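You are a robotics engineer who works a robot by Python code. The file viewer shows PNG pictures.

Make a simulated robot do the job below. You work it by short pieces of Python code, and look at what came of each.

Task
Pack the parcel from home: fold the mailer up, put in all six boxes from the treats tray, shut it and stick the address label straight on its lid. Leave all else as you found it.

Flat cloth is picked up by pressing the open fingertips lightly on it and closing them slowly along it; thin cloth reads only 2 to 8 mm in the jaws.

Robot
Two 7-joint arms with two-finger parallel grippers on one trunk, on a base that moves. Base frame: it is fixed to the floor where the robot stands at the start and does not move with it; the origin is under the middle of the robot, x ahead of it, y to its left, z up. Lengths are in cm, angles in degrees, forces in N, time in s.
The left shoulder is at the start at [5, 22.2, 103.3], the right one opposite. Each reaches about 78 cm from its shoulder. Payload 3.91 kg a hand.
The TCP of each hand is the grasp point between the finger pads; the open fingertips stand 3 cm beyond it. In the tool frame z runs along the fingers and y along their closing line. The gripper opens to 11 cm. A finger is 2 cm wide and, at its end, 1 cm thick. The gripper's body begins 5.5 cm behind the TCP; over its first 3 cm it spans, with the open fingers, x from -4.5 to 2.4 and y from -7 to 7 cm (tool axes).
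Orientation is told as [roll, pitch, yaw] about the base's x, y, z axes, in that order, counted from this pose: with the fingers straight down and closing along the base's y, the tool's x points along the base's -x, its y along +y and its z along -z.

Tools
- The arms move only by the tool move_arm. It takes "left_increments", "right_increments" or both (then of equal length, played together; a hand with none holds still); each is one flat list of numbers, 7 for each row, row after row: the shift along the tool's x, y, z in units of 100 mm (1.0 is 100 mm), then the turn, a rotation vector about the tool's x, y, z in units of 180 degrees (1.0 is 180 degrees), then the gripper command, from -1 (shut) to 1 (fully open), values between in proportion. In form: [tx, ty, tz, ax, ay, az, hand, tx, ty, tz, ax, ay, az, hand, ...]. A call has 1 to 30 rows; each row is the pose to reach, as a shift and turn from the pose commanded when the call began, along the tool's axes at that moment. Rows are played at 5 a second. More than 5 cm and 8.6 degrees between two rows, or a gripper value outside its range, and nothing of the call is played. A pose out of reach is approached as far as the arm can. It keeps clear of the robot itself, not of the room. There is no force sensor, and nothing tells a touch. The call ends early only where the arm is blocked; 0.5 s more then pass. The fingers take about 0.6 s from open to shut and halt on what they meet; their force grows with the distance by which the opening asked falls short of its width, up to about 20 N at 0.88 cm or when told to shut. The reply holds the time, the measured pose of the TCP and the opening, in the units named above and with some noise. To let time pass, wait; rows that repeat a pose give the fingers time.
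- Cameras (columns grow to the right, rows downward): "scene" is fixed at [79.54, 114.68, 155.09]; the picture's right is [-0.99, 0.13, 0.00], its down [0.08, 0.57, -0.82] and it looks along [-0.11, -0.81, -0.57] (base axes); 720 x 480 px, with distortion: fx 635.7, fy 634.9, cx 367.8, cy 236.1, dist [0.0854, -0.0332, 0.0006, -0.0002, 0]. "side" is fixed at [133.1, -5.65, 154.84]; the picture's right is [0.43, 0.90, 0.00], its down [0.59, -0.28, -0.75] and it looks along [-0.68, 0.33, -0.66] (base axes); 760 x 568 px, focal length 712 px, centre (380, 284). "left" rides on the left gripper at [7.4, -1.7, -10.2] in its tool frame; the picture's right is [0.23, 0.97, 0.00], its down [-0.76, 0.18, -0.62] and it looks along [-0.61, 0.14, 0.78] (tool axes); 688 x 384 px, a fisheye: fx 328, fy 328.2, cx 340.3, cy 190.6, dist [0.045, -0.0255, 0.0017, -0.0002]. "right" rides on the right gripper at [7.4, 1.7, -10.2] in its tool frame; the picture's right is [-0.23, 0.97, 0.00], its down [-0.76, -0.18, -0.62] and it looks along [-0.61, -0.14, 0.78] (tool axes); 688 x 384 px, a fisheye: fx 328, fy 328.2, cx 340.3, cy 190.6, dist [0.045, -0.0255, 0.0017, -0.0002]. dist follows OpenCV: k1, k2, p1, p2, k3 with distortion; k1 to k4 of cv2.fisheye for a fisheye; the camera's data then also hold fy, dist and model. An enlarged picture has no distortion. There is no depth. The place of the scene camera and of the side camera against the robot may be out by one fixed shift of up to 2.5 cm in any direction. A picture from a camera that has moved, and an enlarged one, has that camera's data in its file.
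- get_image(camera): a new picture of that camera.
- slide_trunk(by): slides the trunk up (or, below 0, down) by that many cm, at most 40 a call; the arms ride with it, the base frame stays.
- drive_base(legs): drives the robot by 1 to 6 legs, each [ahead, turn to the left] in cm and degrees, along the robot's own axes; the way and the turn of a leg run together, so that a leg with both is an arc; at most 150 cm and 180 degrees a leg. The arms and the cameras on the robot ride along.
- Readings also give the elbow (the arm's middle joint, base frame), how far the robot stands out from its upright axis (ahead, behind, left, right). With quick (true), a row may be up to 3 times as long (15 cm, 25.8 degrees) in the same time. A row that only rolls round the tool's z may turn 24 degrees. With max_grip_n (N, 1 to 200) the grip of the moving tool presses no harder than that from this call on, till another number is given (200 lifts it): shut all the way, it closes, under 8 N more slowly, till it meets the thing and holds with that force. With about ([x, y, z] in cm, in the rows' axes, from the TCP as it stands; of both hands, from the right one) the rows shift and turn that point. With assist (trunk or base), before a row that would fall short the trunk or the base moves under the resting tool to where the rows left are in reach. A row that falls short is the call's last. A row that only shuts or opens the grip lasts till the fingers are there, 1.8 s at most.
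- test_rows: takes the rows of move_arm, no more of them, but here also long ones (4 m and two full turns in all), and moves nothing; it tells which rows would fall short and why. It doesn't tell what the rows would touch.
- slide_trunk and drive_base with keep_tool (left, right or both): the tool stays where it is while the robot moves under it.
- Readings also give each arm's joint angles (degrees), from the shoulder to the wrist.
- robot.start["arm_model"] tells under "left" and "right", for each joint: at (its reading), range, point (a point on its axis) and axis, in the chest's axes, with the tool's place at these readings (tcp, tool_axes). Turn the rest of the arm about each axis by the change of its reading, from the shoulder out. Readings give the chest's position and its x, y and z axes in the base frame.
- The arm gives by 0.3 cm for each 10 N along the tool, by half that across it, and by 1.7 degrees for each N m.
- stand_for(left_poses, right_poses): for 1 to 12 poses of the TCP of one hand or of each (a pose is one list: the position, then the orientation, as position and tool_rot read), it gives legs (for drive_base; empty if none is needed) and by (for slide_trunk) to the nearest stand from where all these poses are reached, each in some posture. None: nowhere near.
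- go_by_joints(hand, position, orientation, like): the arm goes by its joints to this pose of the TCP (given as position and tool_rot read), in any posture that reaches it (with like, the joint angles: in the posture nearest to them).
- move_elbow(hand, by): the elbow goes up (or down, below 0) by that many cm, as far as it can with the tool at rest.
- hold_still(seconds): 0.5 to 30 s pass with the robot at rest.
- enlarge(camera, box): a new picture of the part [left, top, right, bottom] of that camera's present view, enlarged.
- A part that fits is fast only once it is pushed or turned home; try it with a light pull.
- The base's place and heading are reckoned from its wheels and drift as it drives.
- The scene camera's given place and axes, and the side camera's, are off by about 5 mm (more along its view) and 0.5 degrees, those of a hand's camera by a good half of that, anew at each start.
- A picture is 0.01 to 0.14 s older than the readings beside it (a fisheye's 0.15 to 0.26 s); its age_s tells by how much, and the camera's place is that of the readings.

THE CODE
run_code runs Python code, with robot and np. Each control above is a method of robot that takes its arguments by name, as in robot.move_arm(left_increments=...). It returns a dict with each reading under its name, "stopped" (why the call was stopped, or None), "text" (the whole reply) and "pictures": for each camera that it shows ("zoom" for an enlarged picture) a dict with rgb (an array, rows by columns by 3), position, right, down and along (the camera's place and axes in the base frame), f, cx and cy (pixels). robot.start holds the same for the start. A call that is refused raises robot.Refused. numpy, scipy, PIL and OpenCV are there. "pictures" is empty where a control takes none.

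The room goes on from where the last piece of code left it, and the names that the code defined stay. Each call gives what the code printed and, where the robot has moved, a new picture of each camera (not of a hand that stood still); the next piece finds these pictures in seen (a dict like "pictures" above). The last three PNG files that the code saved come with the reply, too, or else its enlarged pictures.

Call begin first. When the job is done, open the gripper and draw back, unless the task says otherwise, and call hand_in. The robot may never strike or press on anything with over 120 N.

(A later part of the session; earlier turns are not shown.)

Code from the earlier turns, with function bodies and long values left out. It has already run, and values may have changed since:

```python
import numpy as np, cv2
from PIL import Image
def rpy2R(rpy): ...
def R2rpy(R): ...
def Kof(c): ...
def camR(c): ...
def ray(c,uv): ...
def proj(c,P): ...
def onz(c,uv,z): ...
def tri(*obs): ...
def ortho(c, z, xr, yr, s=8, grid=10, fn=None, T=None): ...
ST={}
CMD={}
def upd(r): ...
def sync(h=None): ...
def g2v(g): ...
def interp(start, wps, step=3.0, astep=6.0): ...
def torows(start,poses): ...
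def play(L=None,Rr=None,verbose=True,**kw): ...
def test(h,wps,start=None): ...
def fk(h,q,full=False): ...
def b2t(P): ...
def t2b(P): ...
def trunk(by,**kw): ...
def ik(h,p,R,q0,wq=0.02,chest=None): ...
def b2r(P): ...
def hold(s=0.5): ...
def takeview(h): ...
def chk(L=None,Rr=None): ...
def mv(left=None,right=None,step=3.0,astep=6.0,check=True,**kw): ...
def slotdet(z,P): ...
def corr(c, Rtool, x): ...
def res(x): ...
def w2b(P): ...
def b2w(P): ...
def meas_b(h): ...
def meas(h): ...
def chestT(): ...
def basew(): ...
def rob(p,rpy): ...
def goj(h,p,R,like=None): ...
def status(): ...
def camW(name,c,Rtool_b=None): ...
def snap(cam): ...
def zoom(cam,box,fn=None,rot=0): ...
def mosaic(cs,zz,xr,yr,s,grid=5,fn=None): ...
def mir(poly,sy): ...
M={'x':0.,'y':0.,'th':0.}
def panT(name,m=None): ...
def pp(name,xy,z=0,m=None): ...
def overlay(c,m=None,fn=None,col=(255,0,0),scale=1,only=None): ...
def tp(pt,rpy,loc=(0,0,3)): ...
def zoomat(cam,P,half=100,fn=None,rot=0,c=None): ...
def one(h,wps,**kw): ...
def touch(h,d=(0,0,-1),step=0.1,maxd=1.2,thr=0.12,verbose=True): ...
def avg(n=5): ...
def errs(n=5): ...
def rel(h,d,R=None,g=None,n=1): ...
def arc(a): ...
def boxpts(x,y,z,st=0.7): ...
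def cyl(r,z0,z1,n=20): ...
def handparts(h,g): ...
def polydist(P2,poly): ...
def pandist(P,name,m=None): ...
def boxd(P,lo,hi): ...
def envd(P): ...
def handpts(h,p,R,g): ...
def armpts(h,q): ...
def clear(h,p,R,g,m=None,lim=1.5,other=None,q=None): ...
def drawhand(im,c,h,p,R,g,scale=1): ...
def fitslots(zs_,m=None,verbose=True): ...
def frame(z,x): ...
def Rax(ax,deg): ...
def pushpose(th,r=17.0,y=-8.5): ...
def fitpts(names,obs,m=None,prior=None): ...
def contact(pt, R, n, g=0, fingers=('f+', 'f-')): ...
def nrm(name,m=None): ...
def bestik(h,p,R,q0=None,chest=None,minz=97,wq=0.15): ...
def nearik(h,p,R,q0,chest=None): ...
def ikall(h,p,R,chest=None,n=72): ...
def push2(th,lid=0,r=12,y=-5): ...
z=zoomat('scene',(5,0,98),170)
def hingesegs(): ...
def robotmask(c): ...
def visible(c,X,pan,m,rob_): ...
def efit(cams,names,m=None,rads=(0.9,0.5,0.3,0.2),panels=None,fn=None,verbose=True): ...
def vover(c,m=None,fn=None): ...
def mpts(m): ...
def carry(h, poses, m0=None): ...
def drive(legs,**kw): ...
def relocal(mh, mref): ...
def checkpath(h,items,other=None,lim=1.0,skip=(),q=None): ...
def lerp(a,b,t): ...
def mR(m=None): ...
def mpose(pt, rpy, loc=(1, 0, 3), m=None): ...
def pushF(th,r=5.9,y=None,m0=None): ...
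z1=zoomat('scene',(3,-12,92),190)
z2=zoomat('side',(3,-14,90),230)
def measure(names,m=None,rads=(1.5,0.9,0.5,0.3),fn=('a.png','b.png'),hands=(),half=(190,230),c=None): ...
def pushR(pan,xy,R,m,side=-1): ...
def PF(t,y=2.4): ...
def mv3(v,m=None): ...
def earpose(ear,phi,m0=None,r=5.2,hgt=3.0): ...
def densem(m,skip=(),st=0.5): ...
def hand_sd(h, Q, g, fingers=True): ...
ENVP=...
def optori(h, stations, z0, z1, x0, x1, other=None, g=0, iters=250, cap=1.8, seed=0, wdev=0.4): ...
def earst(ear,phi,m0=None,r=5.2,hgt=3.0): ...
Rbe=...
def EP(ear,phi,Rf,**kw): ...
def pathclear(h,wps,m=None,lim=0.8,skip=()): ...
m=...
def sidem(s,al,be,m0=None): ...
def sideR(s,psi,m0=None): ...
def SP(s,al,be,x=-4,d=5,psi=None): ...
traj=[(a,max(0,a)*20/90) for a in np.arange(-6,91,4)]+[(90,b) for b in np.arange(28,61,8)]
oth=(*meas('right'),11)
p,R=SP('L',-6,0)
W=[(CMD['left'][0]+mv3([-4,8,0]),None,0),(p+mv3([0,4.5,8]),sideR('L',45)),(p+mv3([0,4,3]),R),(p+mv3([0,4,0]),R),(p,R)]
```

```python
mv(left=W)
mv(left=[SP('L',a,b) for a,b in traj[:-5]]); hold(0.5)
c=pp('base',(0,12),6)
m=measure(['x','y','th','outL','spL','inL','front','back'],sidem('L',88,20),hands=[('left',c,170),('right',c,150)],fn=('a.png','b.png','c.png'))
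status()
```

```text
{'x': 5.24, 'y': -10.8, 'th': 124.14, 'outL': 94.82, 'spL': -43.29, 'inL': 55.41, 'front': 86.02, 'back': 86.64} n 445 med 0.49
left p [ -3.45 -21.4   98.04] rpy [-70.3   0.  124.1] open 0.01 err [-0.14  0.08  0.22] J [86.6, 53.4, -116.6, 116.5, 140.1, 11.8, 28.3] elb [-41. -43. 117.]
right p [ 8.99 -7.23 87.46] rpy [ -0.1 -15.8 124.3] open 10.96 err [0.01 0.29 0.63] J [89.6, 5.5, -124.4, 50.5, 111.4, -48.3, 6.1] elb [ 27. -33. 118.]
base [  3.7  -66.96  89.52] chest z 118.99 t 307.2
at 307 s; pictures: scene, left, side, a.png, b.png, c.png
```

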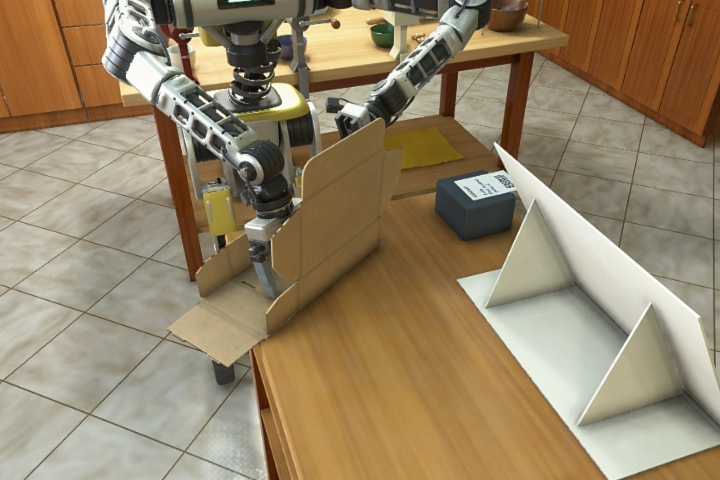

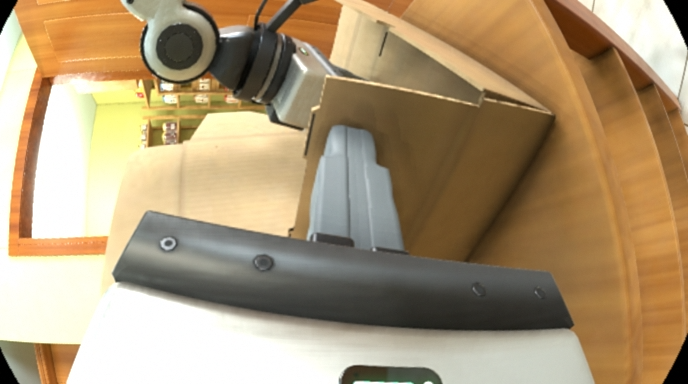

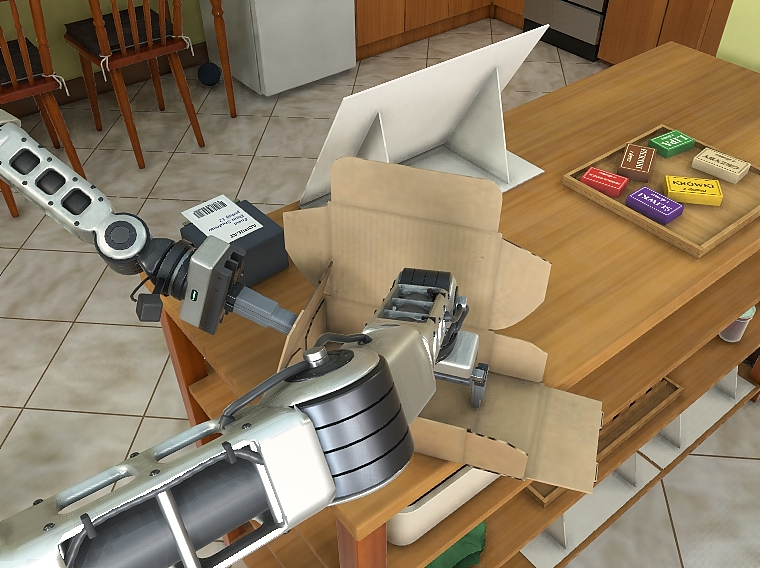

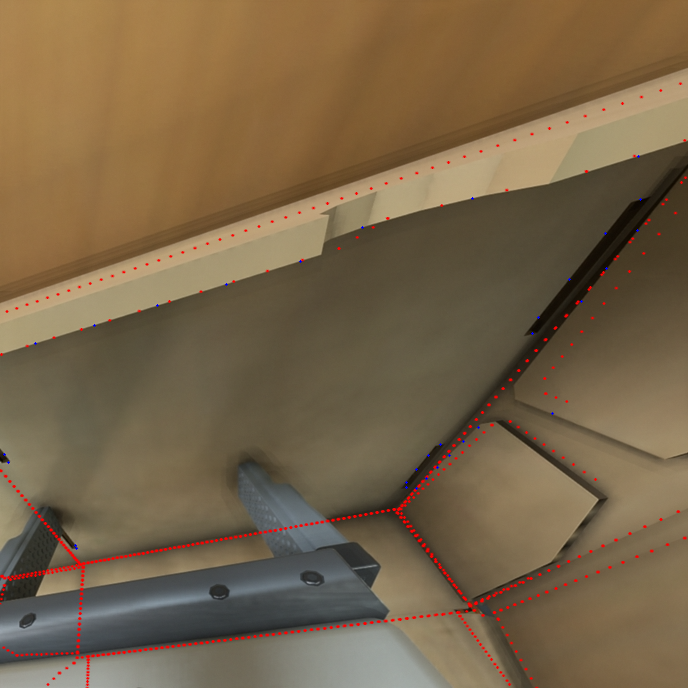

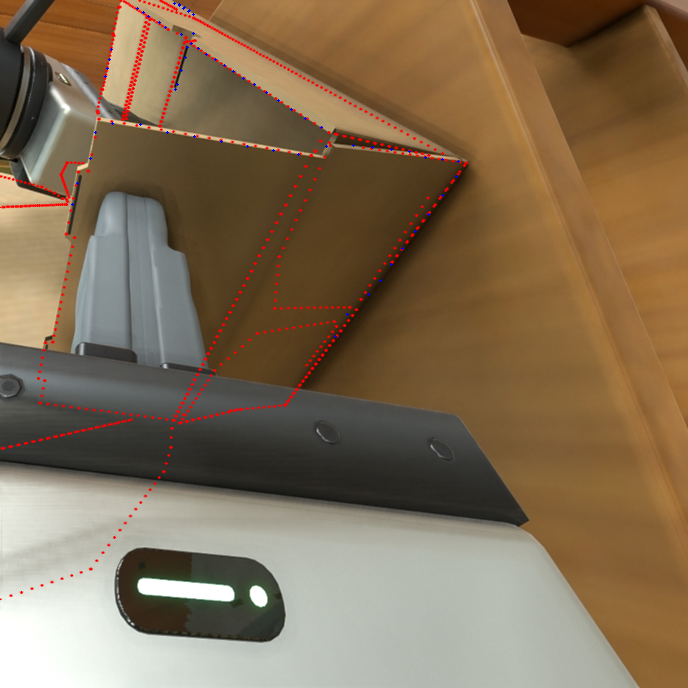

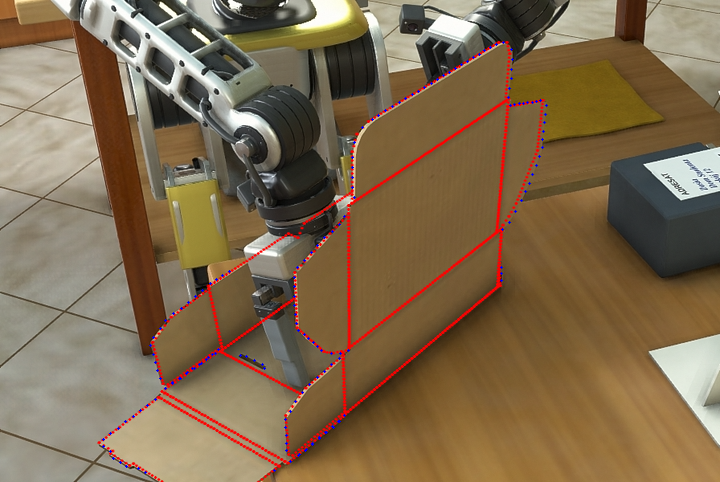

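```python
M.update(x=m['x'],y=m['y'],th=m['th'],front=86.5,back=86.6,feL=90,beL=90)
def VP(s,be,x=-3.5,d=5.0,ho=2.0,gap=0.0,al=90):
    sy=1 if s=='L' else -1; m=sidem(s,al,be)
    Pi=pp('in'+s,(x,(19.5+d)*sy),-0.3,m); Po=pp('out'+s,(x,(11.8+ho)*sy),-0.3-gap,m)
    v=(Po-Pi)@mR(); g=np.linalg.norm(v); psi=np.degrees(np.arctan2(v[1]*sy,-v[2]))
    R=sideR(s,psi); return (Pi+Po)/2-3*R[:,2],R,g
def gapf(b): return np.interp(b,[50,90],[0.9,0.05])
checkpath('left',[(b,*VP('L',b,x=-4,gap=gapf(b)),sidem('L',90,b)) for b in(50,70,90,110,130,150,170,180)],other=oth,lim=1.5,skip=('feL',))
print([round(VP('L',b,gap=gapf(b))[2],2) for b in range(50,181,10)])
print([clear('right',*meas('right'),11,sidem('L',90,b),2.5) for b in (80,100)])
mv(left=[SP('L',90,b,psi=ps) for b,ps in((28,22),(36,25),(44,28),(50,30))])
p,R,g=VP('L',52,x=-4,gap=0.9)
mv(left=[(p,R,g,10)])
mv(left=[VP('L',b,x=-4,gap=gapf(b)) for b in range(62,123,10)]); hold(0.5)
status()
c=pp('base',(0,9),5)
z=zoomat('right',c,150); vover(z,sidem('L',90,122),'a.png')
z=zoomat('left',c,150); vover(z,sidem('L',90,122),'b.png')
```

```text
50 [ -3.3 -21.4  92.3] [  92.   45. -128.  112.  148.   14.   26.] mg 16 elb [-39. -40. 118.] ['f+-outL 0.9', 'f+-table 1.4', 'f--inL 0.0']
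70 [ -2.5 -20.9  91.9] [ 103.   35. -140.  110.  156.   14.   31.] mg 7 elb [-34. -37. 123.] ['f+-outL 0.5', 'f+-table 1.5', 'f--inL 0.0']
90 [ -1.9 -20.5  91.3] [ 110.   24. -147.  108.  164.   11.   35.] mg 0 elb [-30. -36. 127.] ['f+-outL 0.1', 'f--inL 0.0']
110 [ -1.6 -20.3  90.8] [ 116.   12. -154.  104.  168.    5.   44.] mg -7 elb [-24. -35. 130.] ['f+-outL 0.0', 'f--inL 0.0']
130 [ -1.5 -20.2  90.2] [ 120.    1. -159.  100.  177.   -5.   44.] mg -13 elb [-18. -36. 132.] ['f+-outL 0.0', 'f--inL 0.0']
150 [ -1.6 -20.3  89.7] [ 120.   -6. -162.   94.  170.  -16.   57.] mg -15 elb [-15. -36. 132.] ['f+-outL 0.1', 'f--inL 0.0']
170 [ -1.9 -20.4  89.4] [ 108.    8. -139.   87.  117.  -43.   95.] mg 8 elb [-21. -34. 127.] ['f+-outL 0.0', 'f+-spL 0.8', 'f+-inL 1.5', 'f--outL 1.4', 'f--spL 0.7', 'f--inL 0.0']
180 [ -2.  -20.5  89.3] [ 107.    7. -137.   84.  118.  -50.   94.] mg 10 elb [-21. -34. 126.] ['f+-outL 0.1', 'f+-spL 0.4', 'f+-inL 1.1', 'f--outL 1.0', 'f--spL 0.3', 'f--inL 0.0']
[np.float64(10.43), np.float64(10.02), np.float64(9.52), np.float64(8.92), np.float64(8.23), np.float64(7.63), np.float64(6.97), np.float64(6.26), np.float64(5.52), np.float64(4.73), np.float64(3.92), np.float64(3.08), np.float64(2.22), np.float64(1.35)]
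[['f+-base 0.0', 'f+-table 0.2', 'f--base 0.0', 'f--outR 0.2', 'f--table 0.3', 'body-inL 2.4'], ['f+-base 0.0', 'f+-table 0.2', 'f--base 0.0', 'f--outR 0.2', 'f--table 0.3']]
STOP None | clock: 311.0
left_position: [74.81, 10.51, 94.69]
left_tool_rot: [-63.8, -1.3, 134.3]
left_opening: 3.85
left_joint angles: [93.3, 44.8, -127.4, 112.1, 143.0, 14.5, 30.8]
left_elbow: [42.84, -14.94, 118.99]
right_position: [83.36, 25.84, 87.53]
right_tool_rot: [-0.1, -16.0, 134.8]
right_opening: 10.96
right_joint angles: [89.6, 5.4, -124.5, 50.5, 111.3, -48.1, 6.4]
right_elbow: [105.87, 3.99, 117.41]
left joints allow a turn about the tool's z of: [230.0, -160.0]
trunk travel left (down, up): [-43.2, 5.0]
robot x, y, heading: [89.04, -33.74, 100.1]
stands out: [65.3, 29.3, 49.1, 31.0]
chest po
left wanted [ -3.24 -21.38  92.29] got [ -2.16 -20.85  94.69]
Traceback (most recent call last):
  File "code72", line 14, in <module>
    mv(left=[(p,R,g,10)])
    ~~^^^^^^^^^^^^^^^^^^^
  File "code22", line 15, in mv
    return play(L,Rr,**kw)
  File "code4", line 56, in play
    raise RuntimeError('move stopped')
RuntimeError: move stopped
at 311 s; pictures: scene, left, side
```

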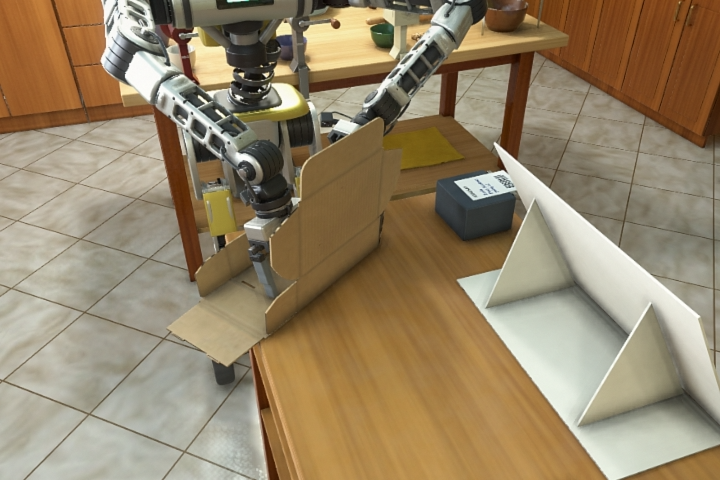

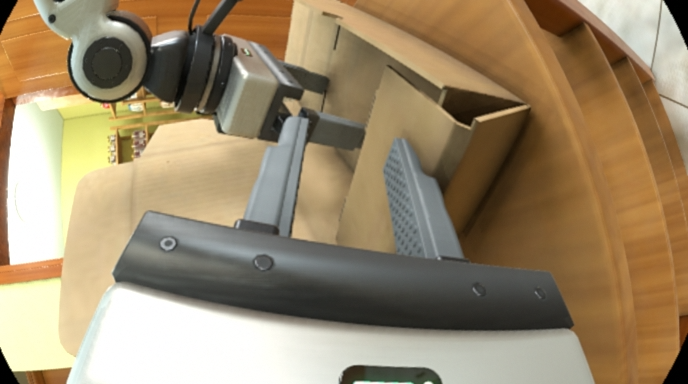

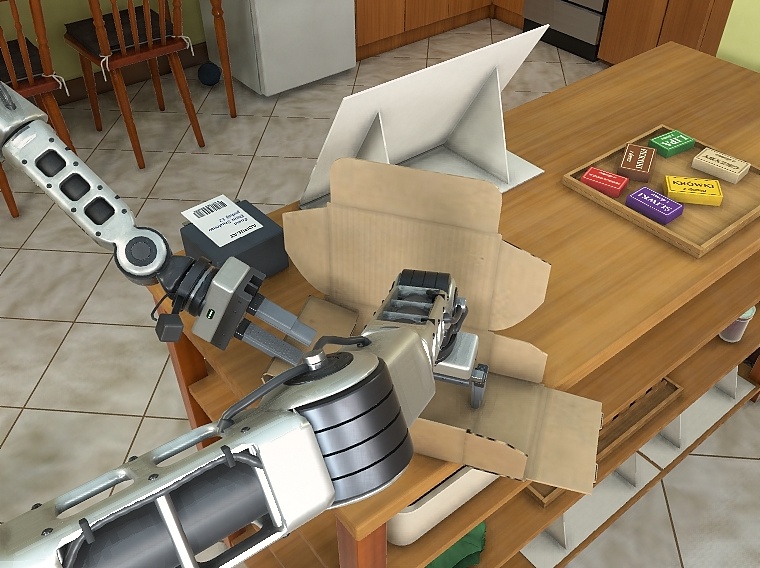

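```python
_upd=upd
def upd(r):
    globals()['LAST']=r; return _upd(r)
r=hold(0.5); print(r['text'][-500:]); status(); print(CMD['left'][2])
c=pp('base',(0,9),5)
def efit_side(s,cams,m,extra=(),fn=None,**kw):
    return efit(cams,['out'+s,'in'+s]+list(extra),m,fn=fn,**kw)
zr=zoomat('right',c,150); zl=zoomat('left',c,150)
m=fitpts(['outL','inL'],[(snap('left'),'inL',(-7,26.4,-0.3),(389,67)),(snap('left'),'outL',(-7.65,18.8,-0.3),(476,119))],m=sidem('L',85,100))
m=efit([zl,zr],['outL','spL','inL','front'],m,fn=['a.png','b.png'])
def inm(P,m=None):
    T=panT('base',m); return (np.array(P)-T[:3,3])@T[:3,:3]
p,R=meas('left'); g=ST['left_opening']
print('f+ tip',inm(p+R@[0,g/2,3]),inm(p+R@[0,g/2+1,3]),'f- tip',inm(p+R@[0,-g/2,3]))
```

```text
, 14.9, 30.7]
left_elbow: [42.84, -14.82, 119.28]
right_position: [83.35, 25.81, 87.53]
right_tool_rot: [0.0, -16.0, 134.8]
right_opening: 10.96
right_joint angles: [89.6, 5.4, -124.5, 50.6, 111.3, -48.1, 6.5]
right_elbow: [105.87, 3.99, 117.41]
trunk travel left (down, up): [-43.2, 5.0]
robot x, y, heading: [89.03, -33.74, 100.1]
stands out: [65.2, 29.3, 49.0, 31.0]
chest position: [89.3, -34.58, 118.94]
chest axes: [[-0.1786, 0.9839, 0.0029], [-0.9839, -0.1786, 0.0018], [0.0023, -0.0025, 1.0]]
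left p [ -2.21 -20.88  94.67] rpy [-63.6  -1.3 123.8] open 3.77 err [-0.06 -0.03 -0.02] J [93.8, 44.6, -128.0, 112.3, 143.5, 14.9, 30.7] elb [-38. -40. 119.]
right p [ 9.05 -7.37 87.53] rpy [  0.  -16.  124.2] open 10.96 err [0.06 0.15 0.7 ] J [89.6, 5.4, -124.5, 50.6, 111.3, -48.1, 6.5] elb [ 27. -33. 117.]
base [  3.7  -66.96  89.52] chest z 118.94 t 313.6
10.377073521209857
{'outL': 76.8, 'inL': 71.25} res [-0.  2. -5.  8.]
{'outL': 77.49, 'spL': 16.18, 'inL': 101.75, 'front': 85.19} n 93 med 0.87
f+ tip [-4.11  9.97  7.35] [-4.08 10.42  6.45] f- tip [-4.19  8.3  10.72]
at 315 s; pictures: scene, side, a.png, b.png
```

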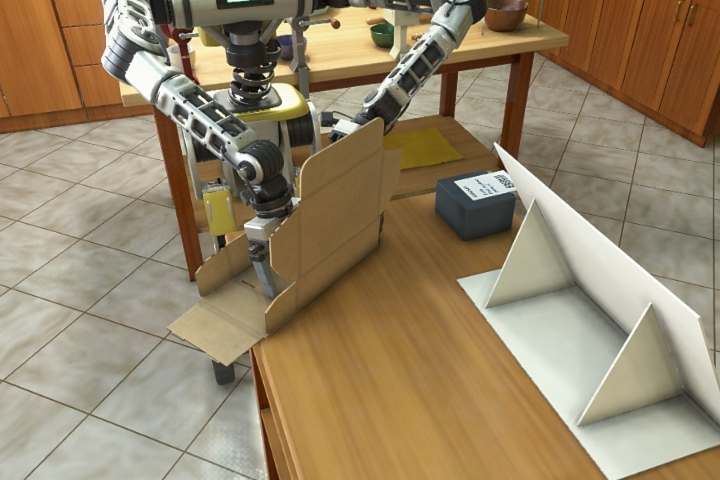

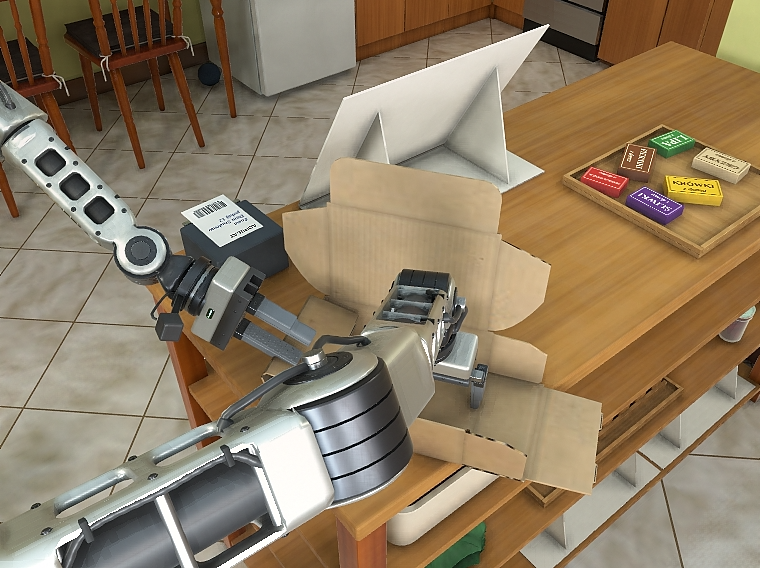

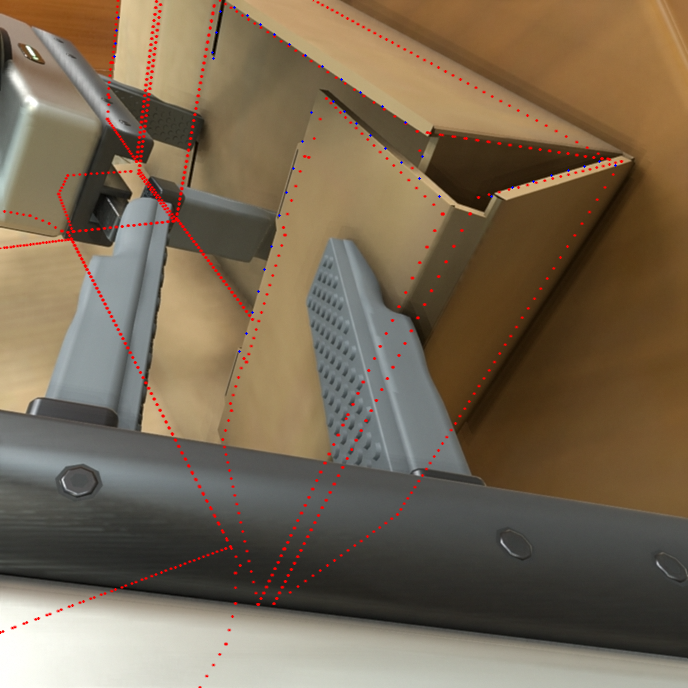

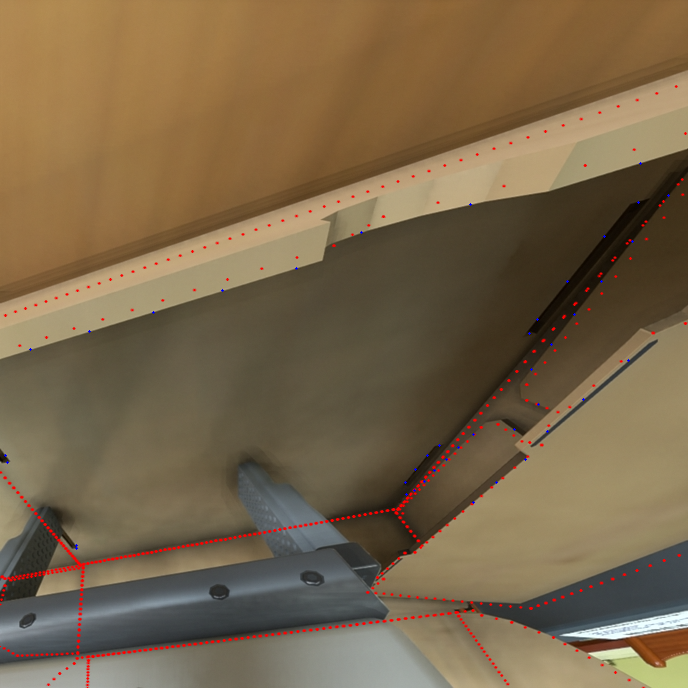

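```python
CMD['left'][2]=3.6
mv(left=[rel('left',mv3([0,0.3,2.0])),rel('left',mv3([0,4,5])),rel('left',mv3([0,14,5]))],step=1.5); hold(1)
c=pp('base',(0,13),6)
zr=zoomat('right',c,150); zl=zoomat('left',c,170); z1=zoomat('scene',c,100); z2=zoomat('side',c,130)
Image.fromarray(vover(zl,sidem('L',57,60))).save('a.png'); vover(z2,sidem('L',57,60),'b.png'); vover(z1,sidem('L',57,60),'c.png')
status()
```

```text
left hand would fall short: row 12, 13 (row 12: joint 3, 5 at its end (1 is at the shoulder); short by 0.9 cm and 0.0 degrees; another posture of the arm reaches the last pose; with assist the robot looks for a place from which the rows are in reach)
Traceback (most recent call last):
  File "code74", line 3, in <module>
    mv(left=[rel('left',mv3([0,0.3,2.0])),rel('left',mv3([0,4,5])),rel('left',mv3([0,14,5]))],step=1.5); hold(1)
    ~~^^^^^^^^^^^^^^^^^^^^^^^^^^^^^^^^^^^^^^^^^^^^^^^^^^^^^^^^^^^^^^^^^^^^^^^^^^^^^^^^^^^^^^^^^^^^^^^^^
  File "code22", line 14, in mv
    if not ok: print(t); raise RuntimeError('not in reach, nothing moved')
                         ^^^^^^^^^^^^^^^^^^^^^^^^^^^^^^^^^^^^^^^^^^^^^^^^^
RuntimeError: not in reach, nothing moved
at 317 s; pictures: scene, side
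```

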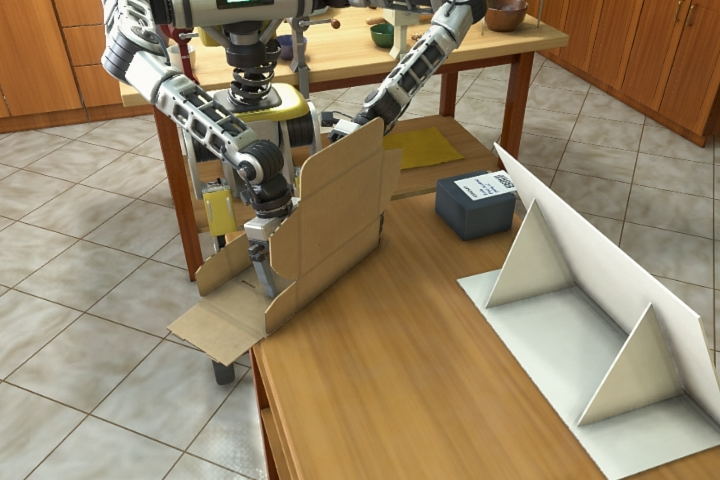

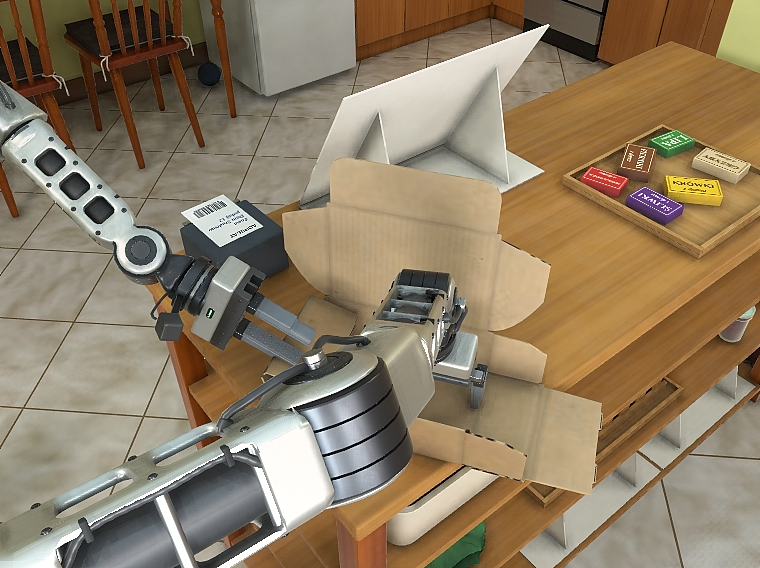

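```python
mv(left=[rel('left',mv3([0,0.3,2.0])),rel('left',mv3([0,4,4])),rel('left',mv3([0,10,3]))],step=1.5); hold(0.5)
def elbow(h,by):
    r=upd(robot.move_elbow(hand=h,by=by)); print(r['stopped'],ST[h+'_joint angles'],b2w(ST[h+'_elbow'])); return r
elbow('left',-14); hold(0.5)
c=pp('base',(0,13),6)
zr=zoomat('right',c,150); zl=zoomat('left',c,170); z1=zoomat('scene',c,100); z2=zoomat('side',c,130)
vover(zl,sidem('L',57,60),'a.png'); vover(z2,sidem('L',57,60),'b.png'); vover(z1,sidem('L',57,60),'c.png')
status()
```

```text
STOP None | clock: 321.5
left_position: [66.84, 2.88, 96.16]
left_tool_rot: [-59.6, 0.1, 134.4]
left_opening: 3.59
left_joint angles: [107.9, 65.8, -141.4, 125.7, 141.6, 4.9, 25.6]
left_elbow: [37.49, -25.14, 121.62]
right_position: [83.26, 25.78, 87.45]
right_tool_rot: [0.0, -15.5, 135.1]
right_opening: 10.93
right_joint angles: [89.7, 5.4, -124.4, 50.7, 111.4, -48.4, 6.1]
right_elbow: [106.07, 4.2, 117.65]
left joints allow a turn about the tool's z of: [220.0, -170.0]
trunk travel left (down, up): [-43.2, 5.0]
robot x, y, heading: [89.03, -33.74, 100.1]
stands out: [65.2, 29.3, 56.1, 30.9]
chest positi
left wanted [-10.43 -26.46  97.69] got [-11.39 -26.88  96.16]
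Traceback (most recent call last):
  File "code75", line 2, in <module>
    mv(left=[rel('left',mv3([0,0.3,2.0])),rel('left',mv3([0,4,4])),rel('left',mv3([0,10,3]))],step=1.5); hold(0.5)
    ~~^^^^^^^^^^^^^^^^^^^^^^^^^^^^^^^^^^^^^^^^^^^^^^^^^^^^^^^^^^^^^^^^^^^^^^^^^^^^^^^^^^^^^^^^^^^^^^^^^
  File "code22", line 15, in mv
    return play(L,Rr,**kw)
  File "code4", line 56, in play
    raise RuntimeError('move stopped')
RuntimeError: move stopped
at 321 s; pictures: scene, left, side
```

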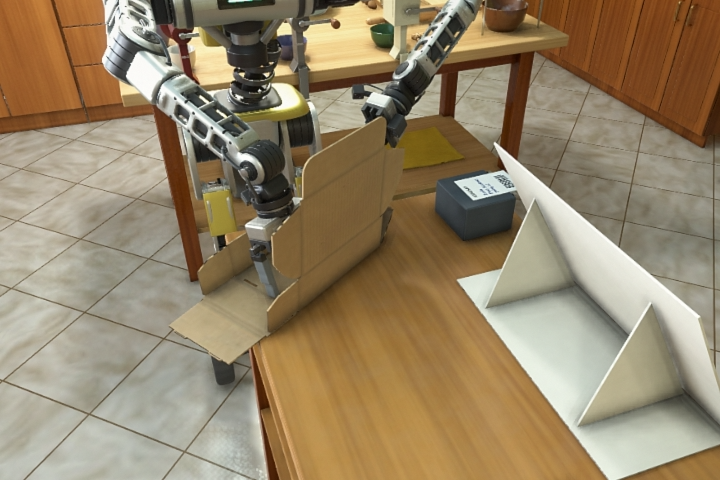

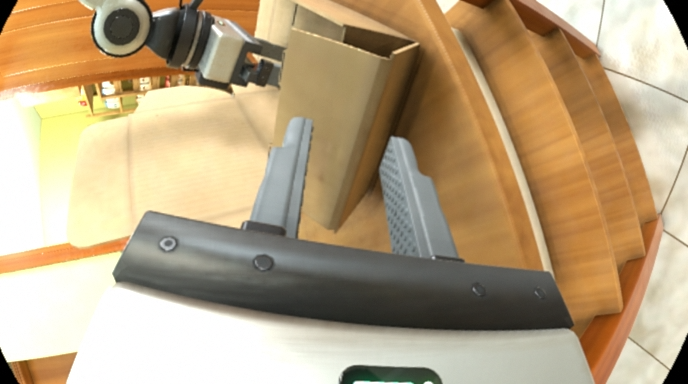

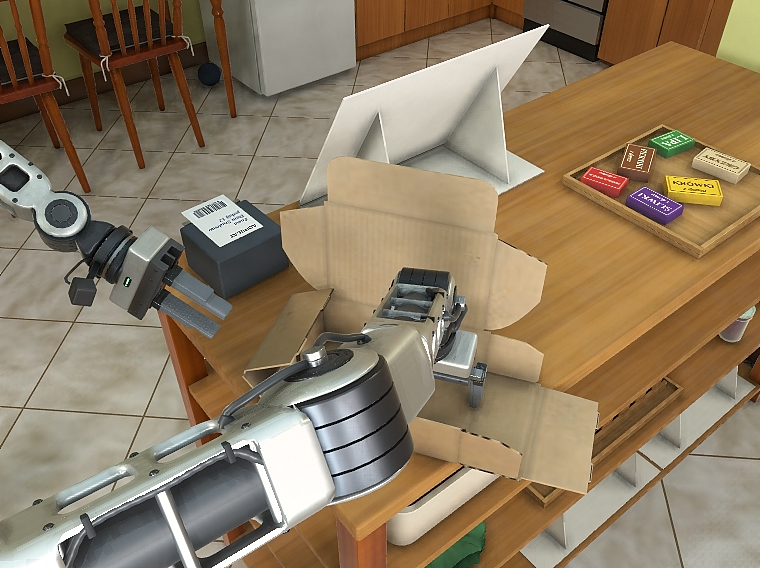

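```python
def play(L=None,Rr=None,verbose=True,tol=1.5,**kw):
    n=max(len(L or []),len(Rr or []))
    if L: L=L+[L[-1]]*(n-len(L))
    if Rr: Rr=Rr+[Rr[-1]]*(n-len(Rr))
    r=None
    for i in range(0,n,30):
        a={}
        if L: a['left_increments']=torows(CMD['left'],L[i:i+30])
        if Rr: a['right_increments']=torows(CMD['right'],Rr[i:i+30])
        r=upd(robot.move_arm(**a,**kw))
        short=r['stopped'] is not None or 'out of reach' in r['text']; bad=short
        for h,Q in(('left',L),('right',Rr)):
            if Q:
                CMD[h]=list(Q[i:i+30][-1])
                if np.linalg.norm(meas(h)[0]-CMD[h][0])>tol: bad=True
        if bad:
            print('STOP',r['stopped'],'|',[l for l in r['text'].split('\n') if 'reach' in l or 'block' in l or 'stop' in l])
            for h,Q in(('left',L),('right',Rr)):
                if Q:
                    print(h,'wanted',CMD[h][0],'got',meas(h)[0])
                    if short: sync(h); CMD[h][2]=ST[h+'_opening']
            raise RuntimeError('move stopped' if short else 'arm deflected')
    return r
def elbow(h,by):
    r=upd(robot.move_elbow(hand=h,by=by)); print(r['stopped'],ST[h+'_joint angles'],b2w(ST[h+'_elbow'])); return r
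elbow('left',-16); hold(0.5); sync('left')
c=pp('base',(0,13),6)
m=measure(['x','y','th','outL','spL','inL','front','back','lid'],sidem('L',57,65),hands=[('left',c,170)],fn=('a.png','b.png','c.png'),rads=(2,1.5,0.9,0.5,0.3))
status()
```

```text
None [104.7, 66.7, -138.1, 125.3, 154.0, 4.3, 12.0] [-44.99 -49.1  121.03]
{'x': 4.78, 'y': -11.11, 'th': 123.55, 'outL': 58.04, 'spL': 81.64, 'inL': -24.84, 'front': 85.44, 'back': 87.43, 'lid': -1.74} n 414 med 0.56
left p [-11.4  -26.85  96.14] rpy [-59.6   0.1 123.8] open 3.59 err [0. 0. 0.] J [104.7, 66.7, -138.1, 125.4, 153.9, 4.2, 12.2] elb [-45. -49. 121.]
right p [ 8.95 -7.39 87.45] rpy [  0.  -15.6 124.5] open 10.93 err [-0.03  0.13  0.62] J [89.3, 5.3, -124.5, 50.4, 111.4, -48.2, 6.0] elb [ 27. -33. 118.]
base [  3.7  -66.96  89.52] chest z 119.21 t 322.7
at 323 s; pictures: scene, side, a.png, b.png, c.png
```

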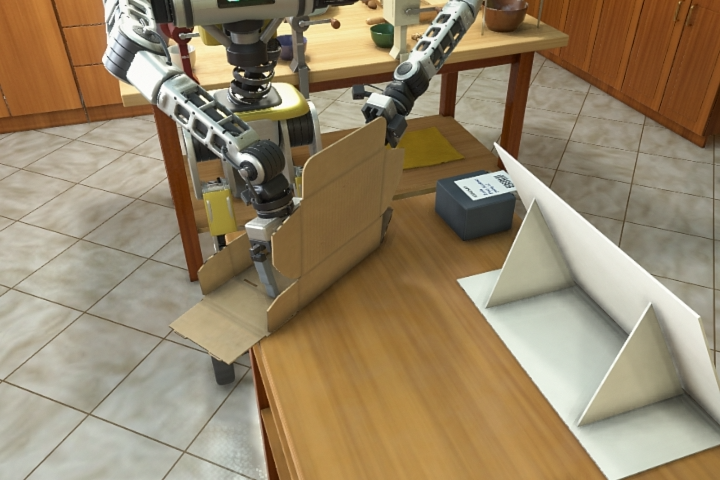

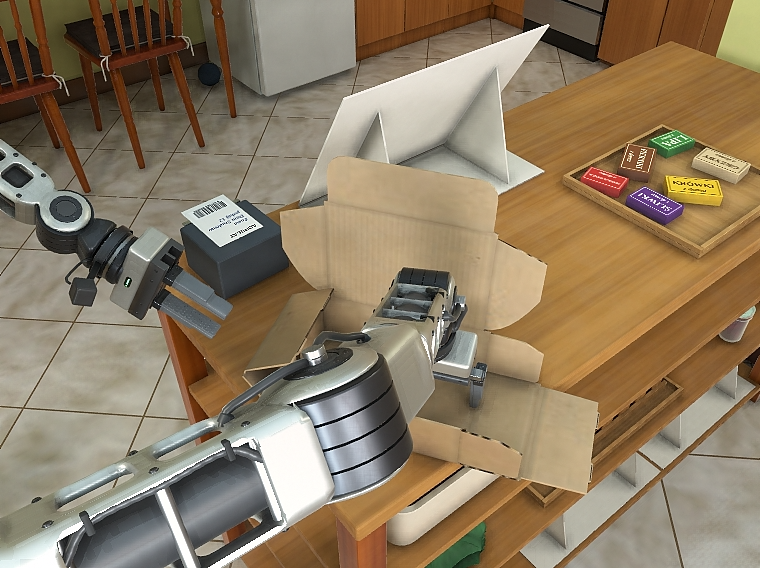

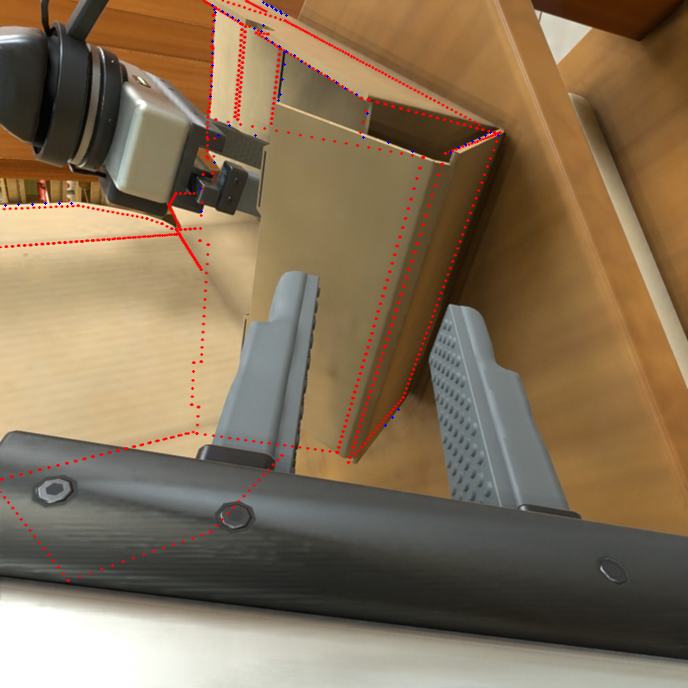

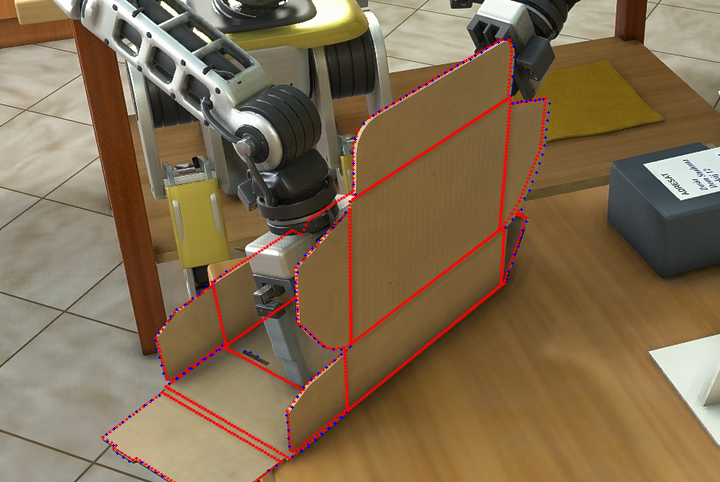

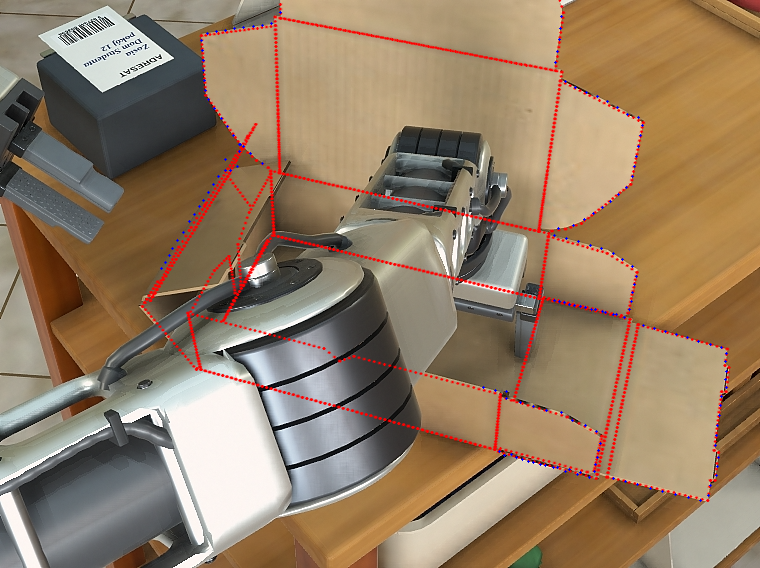

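```python
zl=CAMS[0]
m['spL']=45; m['inL']=45
m=fitpts(['inL'],[(zl,'inL',(-7,26.4,-0.3),(277,102))],m=m); b=m['spL']+m['inL']; m['spL']=m['inL']=b/2
m=efit(CAMS,['outL','inL','front'],m,fn=['a.png']); M.update(m)
def jpath(h,q1,q0=None,m=None):
    q0=np.array(ST[h+'_joint angles']) if q0 is None else q0; c,C=chestT(); out=[]
    for t in np.linspace(0,1,11):
        q=q0+(np.array(q1)-q0)*t; p,R=fk(h,q); p=C@p+c; R=C@R
        print(round(t,1),p.round(1),R[:,2],clear(h,p,R,ST[h+'_opening'],m,3,q=q))
p,R=meas('left'); p=p+mv3([-2,3,2])
q1,e,mg=nearik('left',p,R,[25,50,-35,125,65,-40,60]); print(q1,e,mg)
jpath('left',q1)
```

```text
{'inL': 57.55} res [-0.  0.]
{'outL': 58.84, 'inL': 50.61, 'front': 85.41} n 400 med 0.5
[  8.62  74.33 -29.89 133.11  77.12 -27.23  75.46] [-47.08 -59.25 110.58] 10.890120570049021
0.0 [-11.4 -26.9  96.1] [ 0.72  0.48 -0.51] []
0.1 [ -8.8 -28.1  97. ] [ 0.79  0.42 -0.45] []
0.2 [ -7.  -29.3  97.9] [ 0.84  0.38 -0.4 ] []
0.3 [ -5.9 -30.2  98.6] [ 0.87  0.34 -0.36] []
0.4 [ -5.5 -30.9  99.2] [ 0.88  0.32 -0.34] []
0.5 [ -5.5 -31.3  99.6] [ 0.89  0.31 -0.33] []
0.6 [ -6.1 -31.5  99.6] [ 0.88  0.32 -0.34] []
0.7 [ -7.2 -31.4  99.5] [ 0.86  0.34 -0.37] []
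0.8 [ -8.7 -31.2  99.1] [ 0.83  0.38 -0.41] []
0.9 [-10.5 -30.7  98.6] [ 0.78  0.43 -0.45] []
1.0 [-12.8 -30.2  98.1] [ 0.72  0.48 -0.51] []
at 323 s; pictures: a.png
```

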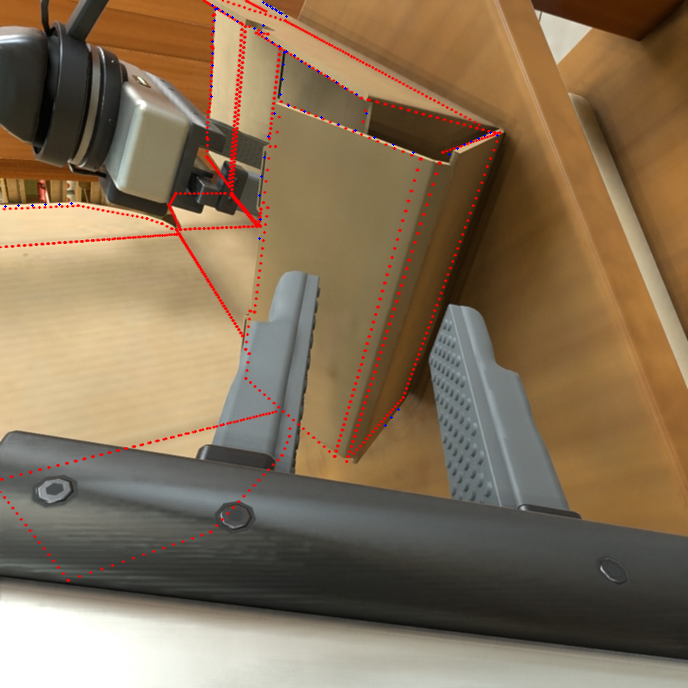

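```python
goj('left',p,R,q1); hold(0.5); sync('left'); status()
def VP(s,al,be,x=0,d=4.8,ho=2.6,go=0.0,gi=0.0,back=0):
    sy=1 if s=='L' else -1; m=sidem(s,al,be)
    Pi=pp('in'+s,(x,(19.5+d)*sy),-0.3,m); Po=pp('out'+s,(x,(11.8+ho)*sy),-0.3,m)
    u=(Po-Pi)/np.linalg.norm(Po-Pi); Po=Po+u*go; Pi=Pi-u*gi
    v=(Po-Pi)@mR(); g=np.linalg.norm(v); psi=np.degrees(np.arctan2(v[1]*sy,-v[2]))
    R=sideR(s,psi); return (Pi+Po)/2-(3+back)*R[:,2],R,g
a0,b0=58.8,102
A=[VP('L',a0,b0,go=0.8,gi=1.2,back=7),VP('L',a0,b0,go=0.8,gi=1.2),VP('L',a0,b0)]
st=[(a0+(90-a0)*t,b0+(142-b0)*t) for t in np.linspace(0,1,7)[1:]]
B=[VP('L',a,b) for a,b in st]
print([round(w[2],2) for w in A+B])
pathclear('left',A[:2]+[VP('L',a0,b0,go=0.4,gi=0.4)],lim=0.2)
checkpath('left',[('%d/%d'%(a,b),*VP('L',a,b),sidem('L',a,b)) for a,b in [(a0,b0)]+st[1::2]+[(90,160),(90,180)]],other=(*meas('right'),11),lim=1.2)
print(chk(L=interp(CMD['left'],A+B+[VP('L',90,b) for b in(150,160,170,180)])))
```

```text
stopped None
left p [-12.79 -30.07  98.15] rpy [-59.8   0.2 123.9] open 3.59 err [0. 0. 0.] J [9.1, 75.0, -30.5, 133.1, 77.9, -26.4, 75.2] elb [-47. -59. 111.]
right p [ 8.98 -7.35 87.45] rpy [  0.  -15.6 124.5] open 11.01 err [-0.01  0.17  0.62] J [89.4, 5.4, -124.4, 50.5, 111.4, -48.3, 5.9] elb [ 27. -33. 118.]
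base [  3.7  -66.96  89.52] chest z 119.15 t 326.8
[np.float64(8.96), np.float64(8.96), np.float64(6.96), np.float64(6.56), np.float64(6.14), np.float64(5.7), np.float64(5.24), np.float64(4.77), np.float64(4.28)]
left path clearance min 0.3 at 16/17 
58/102 [ -7.6 -19.3  90.7] [ 21.  44. -40. 103.  85. -30.  48.] mg 41 elb [-38. -53.  99.] ['f+-outL 0.0', 'f--inL 0.0']
69/115 [ -6.3 -18.5  90.9] [ 32.  40. -43. 104.  64. -51.  72.] mg 40 elb [-37. -49. 100.] ['f+-outL 0.0', 'f--inL 0.0']
79/128 [ -5.2 -17.7  90.7] [ 43.  33. -49.  98.  58. -72.  81.] mg 43 elb [-33. -44. 101.] ['f+-feL 0.8', 'f+-beL 0.8', 'f+-outL 0.0', 'f--inL 0.0']
90/142 [ -4.2 -17.   90.3] [ 53.  23. -56.  87.  56. -89.  83.] mg 26 elb [-29. -39. 103.] ['f+-feL 0.3', 'f+-beL 0.3', 'f+-outL 0.0', 'f--inL 0.0']
90/160 [ -4.2 -17.1  90. ] [ 58.  17. -60.  78.  56. -98.  83.] mg 17 elb [-26. -37. 105.] ['f+-feL 0.3', 'f+-beL 0.3', 'f+-outL 0.0', 'f+-spL 0.5', 'f+-inL 1.2', 'f--inL 0.0']
90/180 [ -4.  -17.   89.6] [  68.    5.  -72.   56.   60. -107.   81.] mg 8 elb [-19. -35. 108.] ['f+-feL 0.0', 'f+-beL 0.0', 'f+-outL 0.0', 'f+-spL 0.0', 'f+-inL 0.0', 'f--feL 0.7', 'f--beL 0.7', 'f--outL 1.0', 'f--inL 0.0', 'body-other 1.1', 'arm-other 1.2']
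(True, 'every row is in reach')
at 327 s; pictures: scene, left, side
```

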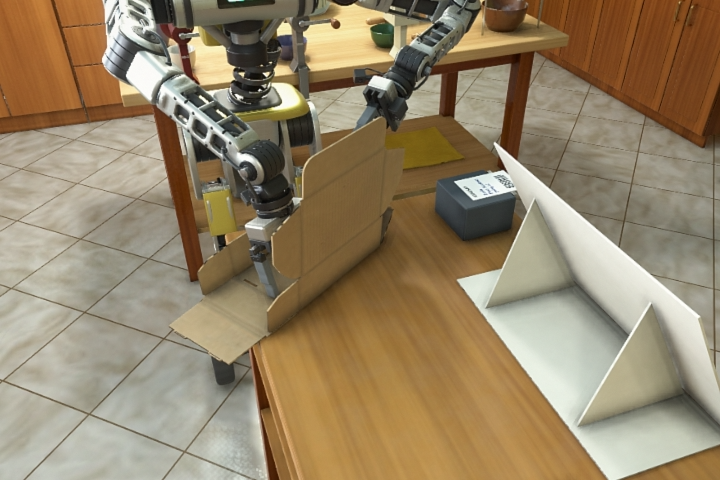

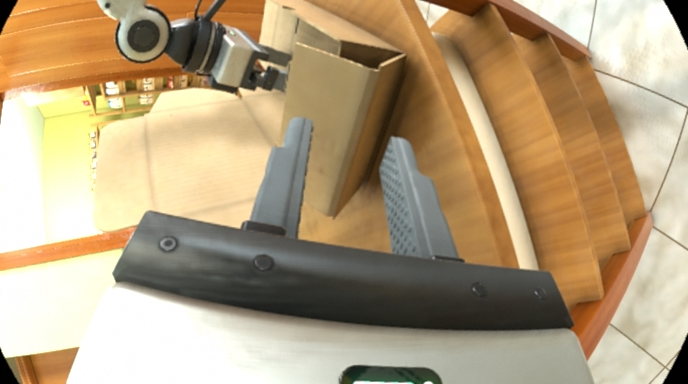

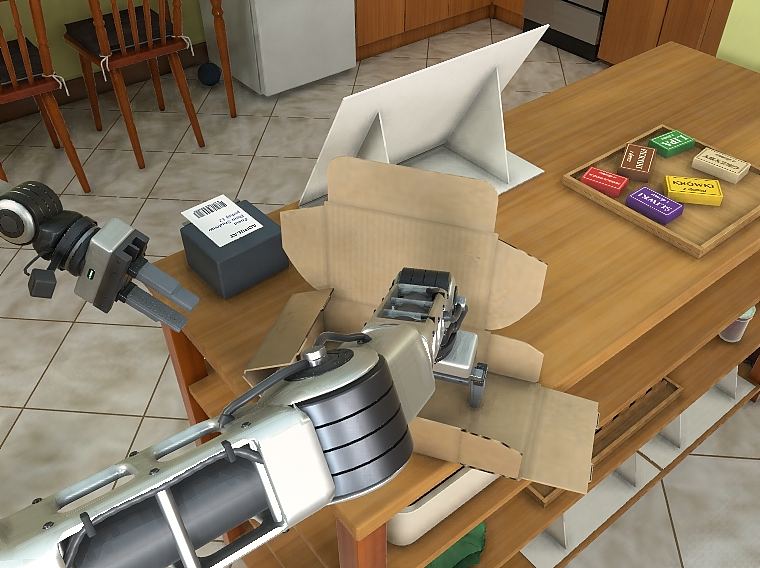

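```python
def V(s,a,b,**kw): return VP(s,a,b,d=4.4,ho=2.6,**kw)
A=[V('L',a0,b0,go=0.8,gi=1.2,back=7),V('L',a0,b0,go=0.8,gi=1.2)+(5,),V('L',a0,b0)+(4,)]
B=[V('L',a,b) for a,b in st]
mv(left=A); hold(0.5); print(ST['left_opening'],CMD['left'][2])
mv(left=B); hold(0.5); status()
c=pp('base',(0,9),3)
zr=zoomat('right',c,130); zl=zoomat('left',c,130)
vover(zl,sidem('L',90,142),'a.png'); vover(zr,sidem('L',90,142),'b.png')
```

```text
6.73 6.704307018112749
STOP None | []
left wanted [ -4.49 -17.26  90.41] got [ -4.71 -17.47  92.08]
Traceback (most recent call last):
  File "code79", line 6, in <module>
    mv(left=B); hold(0.5); status()
    ~~^^^^^^^^
  File "code22", line 15, in mv
    return play(L,Rr,**kw)
  File "code76", line 23, in play
    raise RuntimeError('move stopped' if short else 'arm deflected')
RuntimeError: arm deflected
at 334 s; pictures: scene, left, side
```

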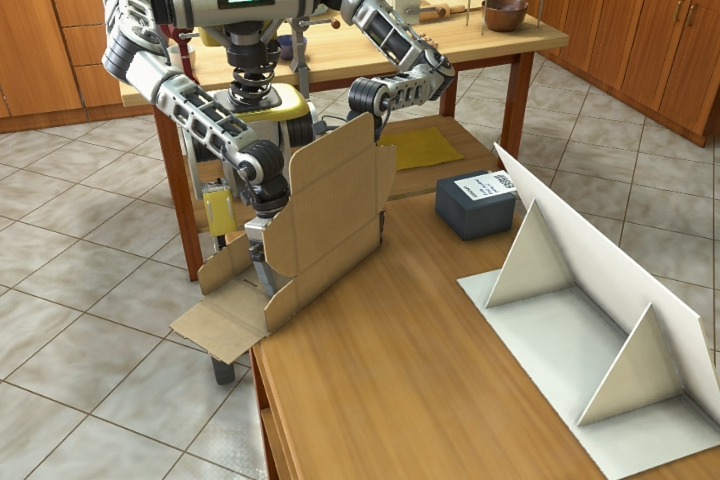

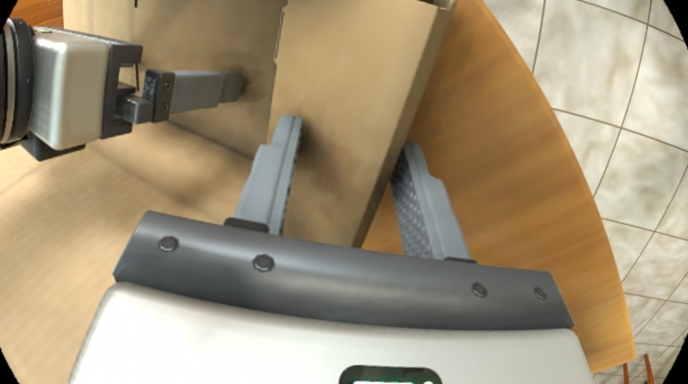

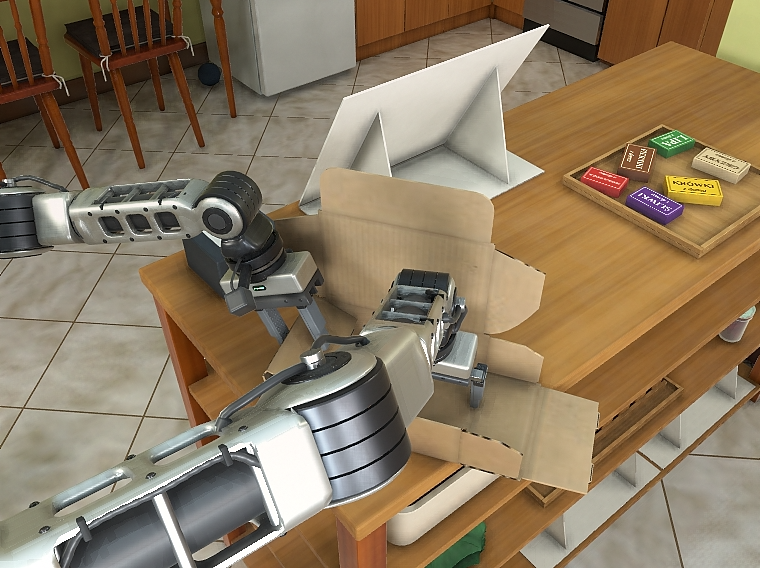

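```python
c=pp('base',(0,9),5)
zr=zoomat('right',c,150,'a.png'); zl=zoomat('left',pp('base',(5,10),6),90,'b.png'); z1=zoomat('scene',pp('base',(7,11),6),50,'c.png')
print(ST['left_opening'],CMD['left'][2],R2rpy(meas('left')[1]),R2rpy(CMD['left'][1]))
mv(left=B[::-1][1:4],tol=2); status()
```

```text
4.55 4.132310904582559 [-21.3   -0.5  123.12] [-19.     0.   123.55]
left p [ -6.01 -18.22  90.82] rpy [-44.5  -0.2 123.5] open 5.52 err [-0.01  0.05  0.03] J [38.1, 40.2, -49.4, 103.0, 62.6, -55.0, 77.4] elb [-37. -47. 101.]
right p [ 9.   -7.27 87.32] rpy [  0.  -15.6 124.4] open 10.99 err [0.01 0.25 0.49] J [89.6, 5.5, -124.4, 50.8, 111.4, -48.2, 6.2] elb [ 27. -33. 118.]
base [  3.7  -66.96  89.52] chest z 119.01 t 335.9
at 336 s; pictures: scene, left, side, a.png, b.png, c.png
```

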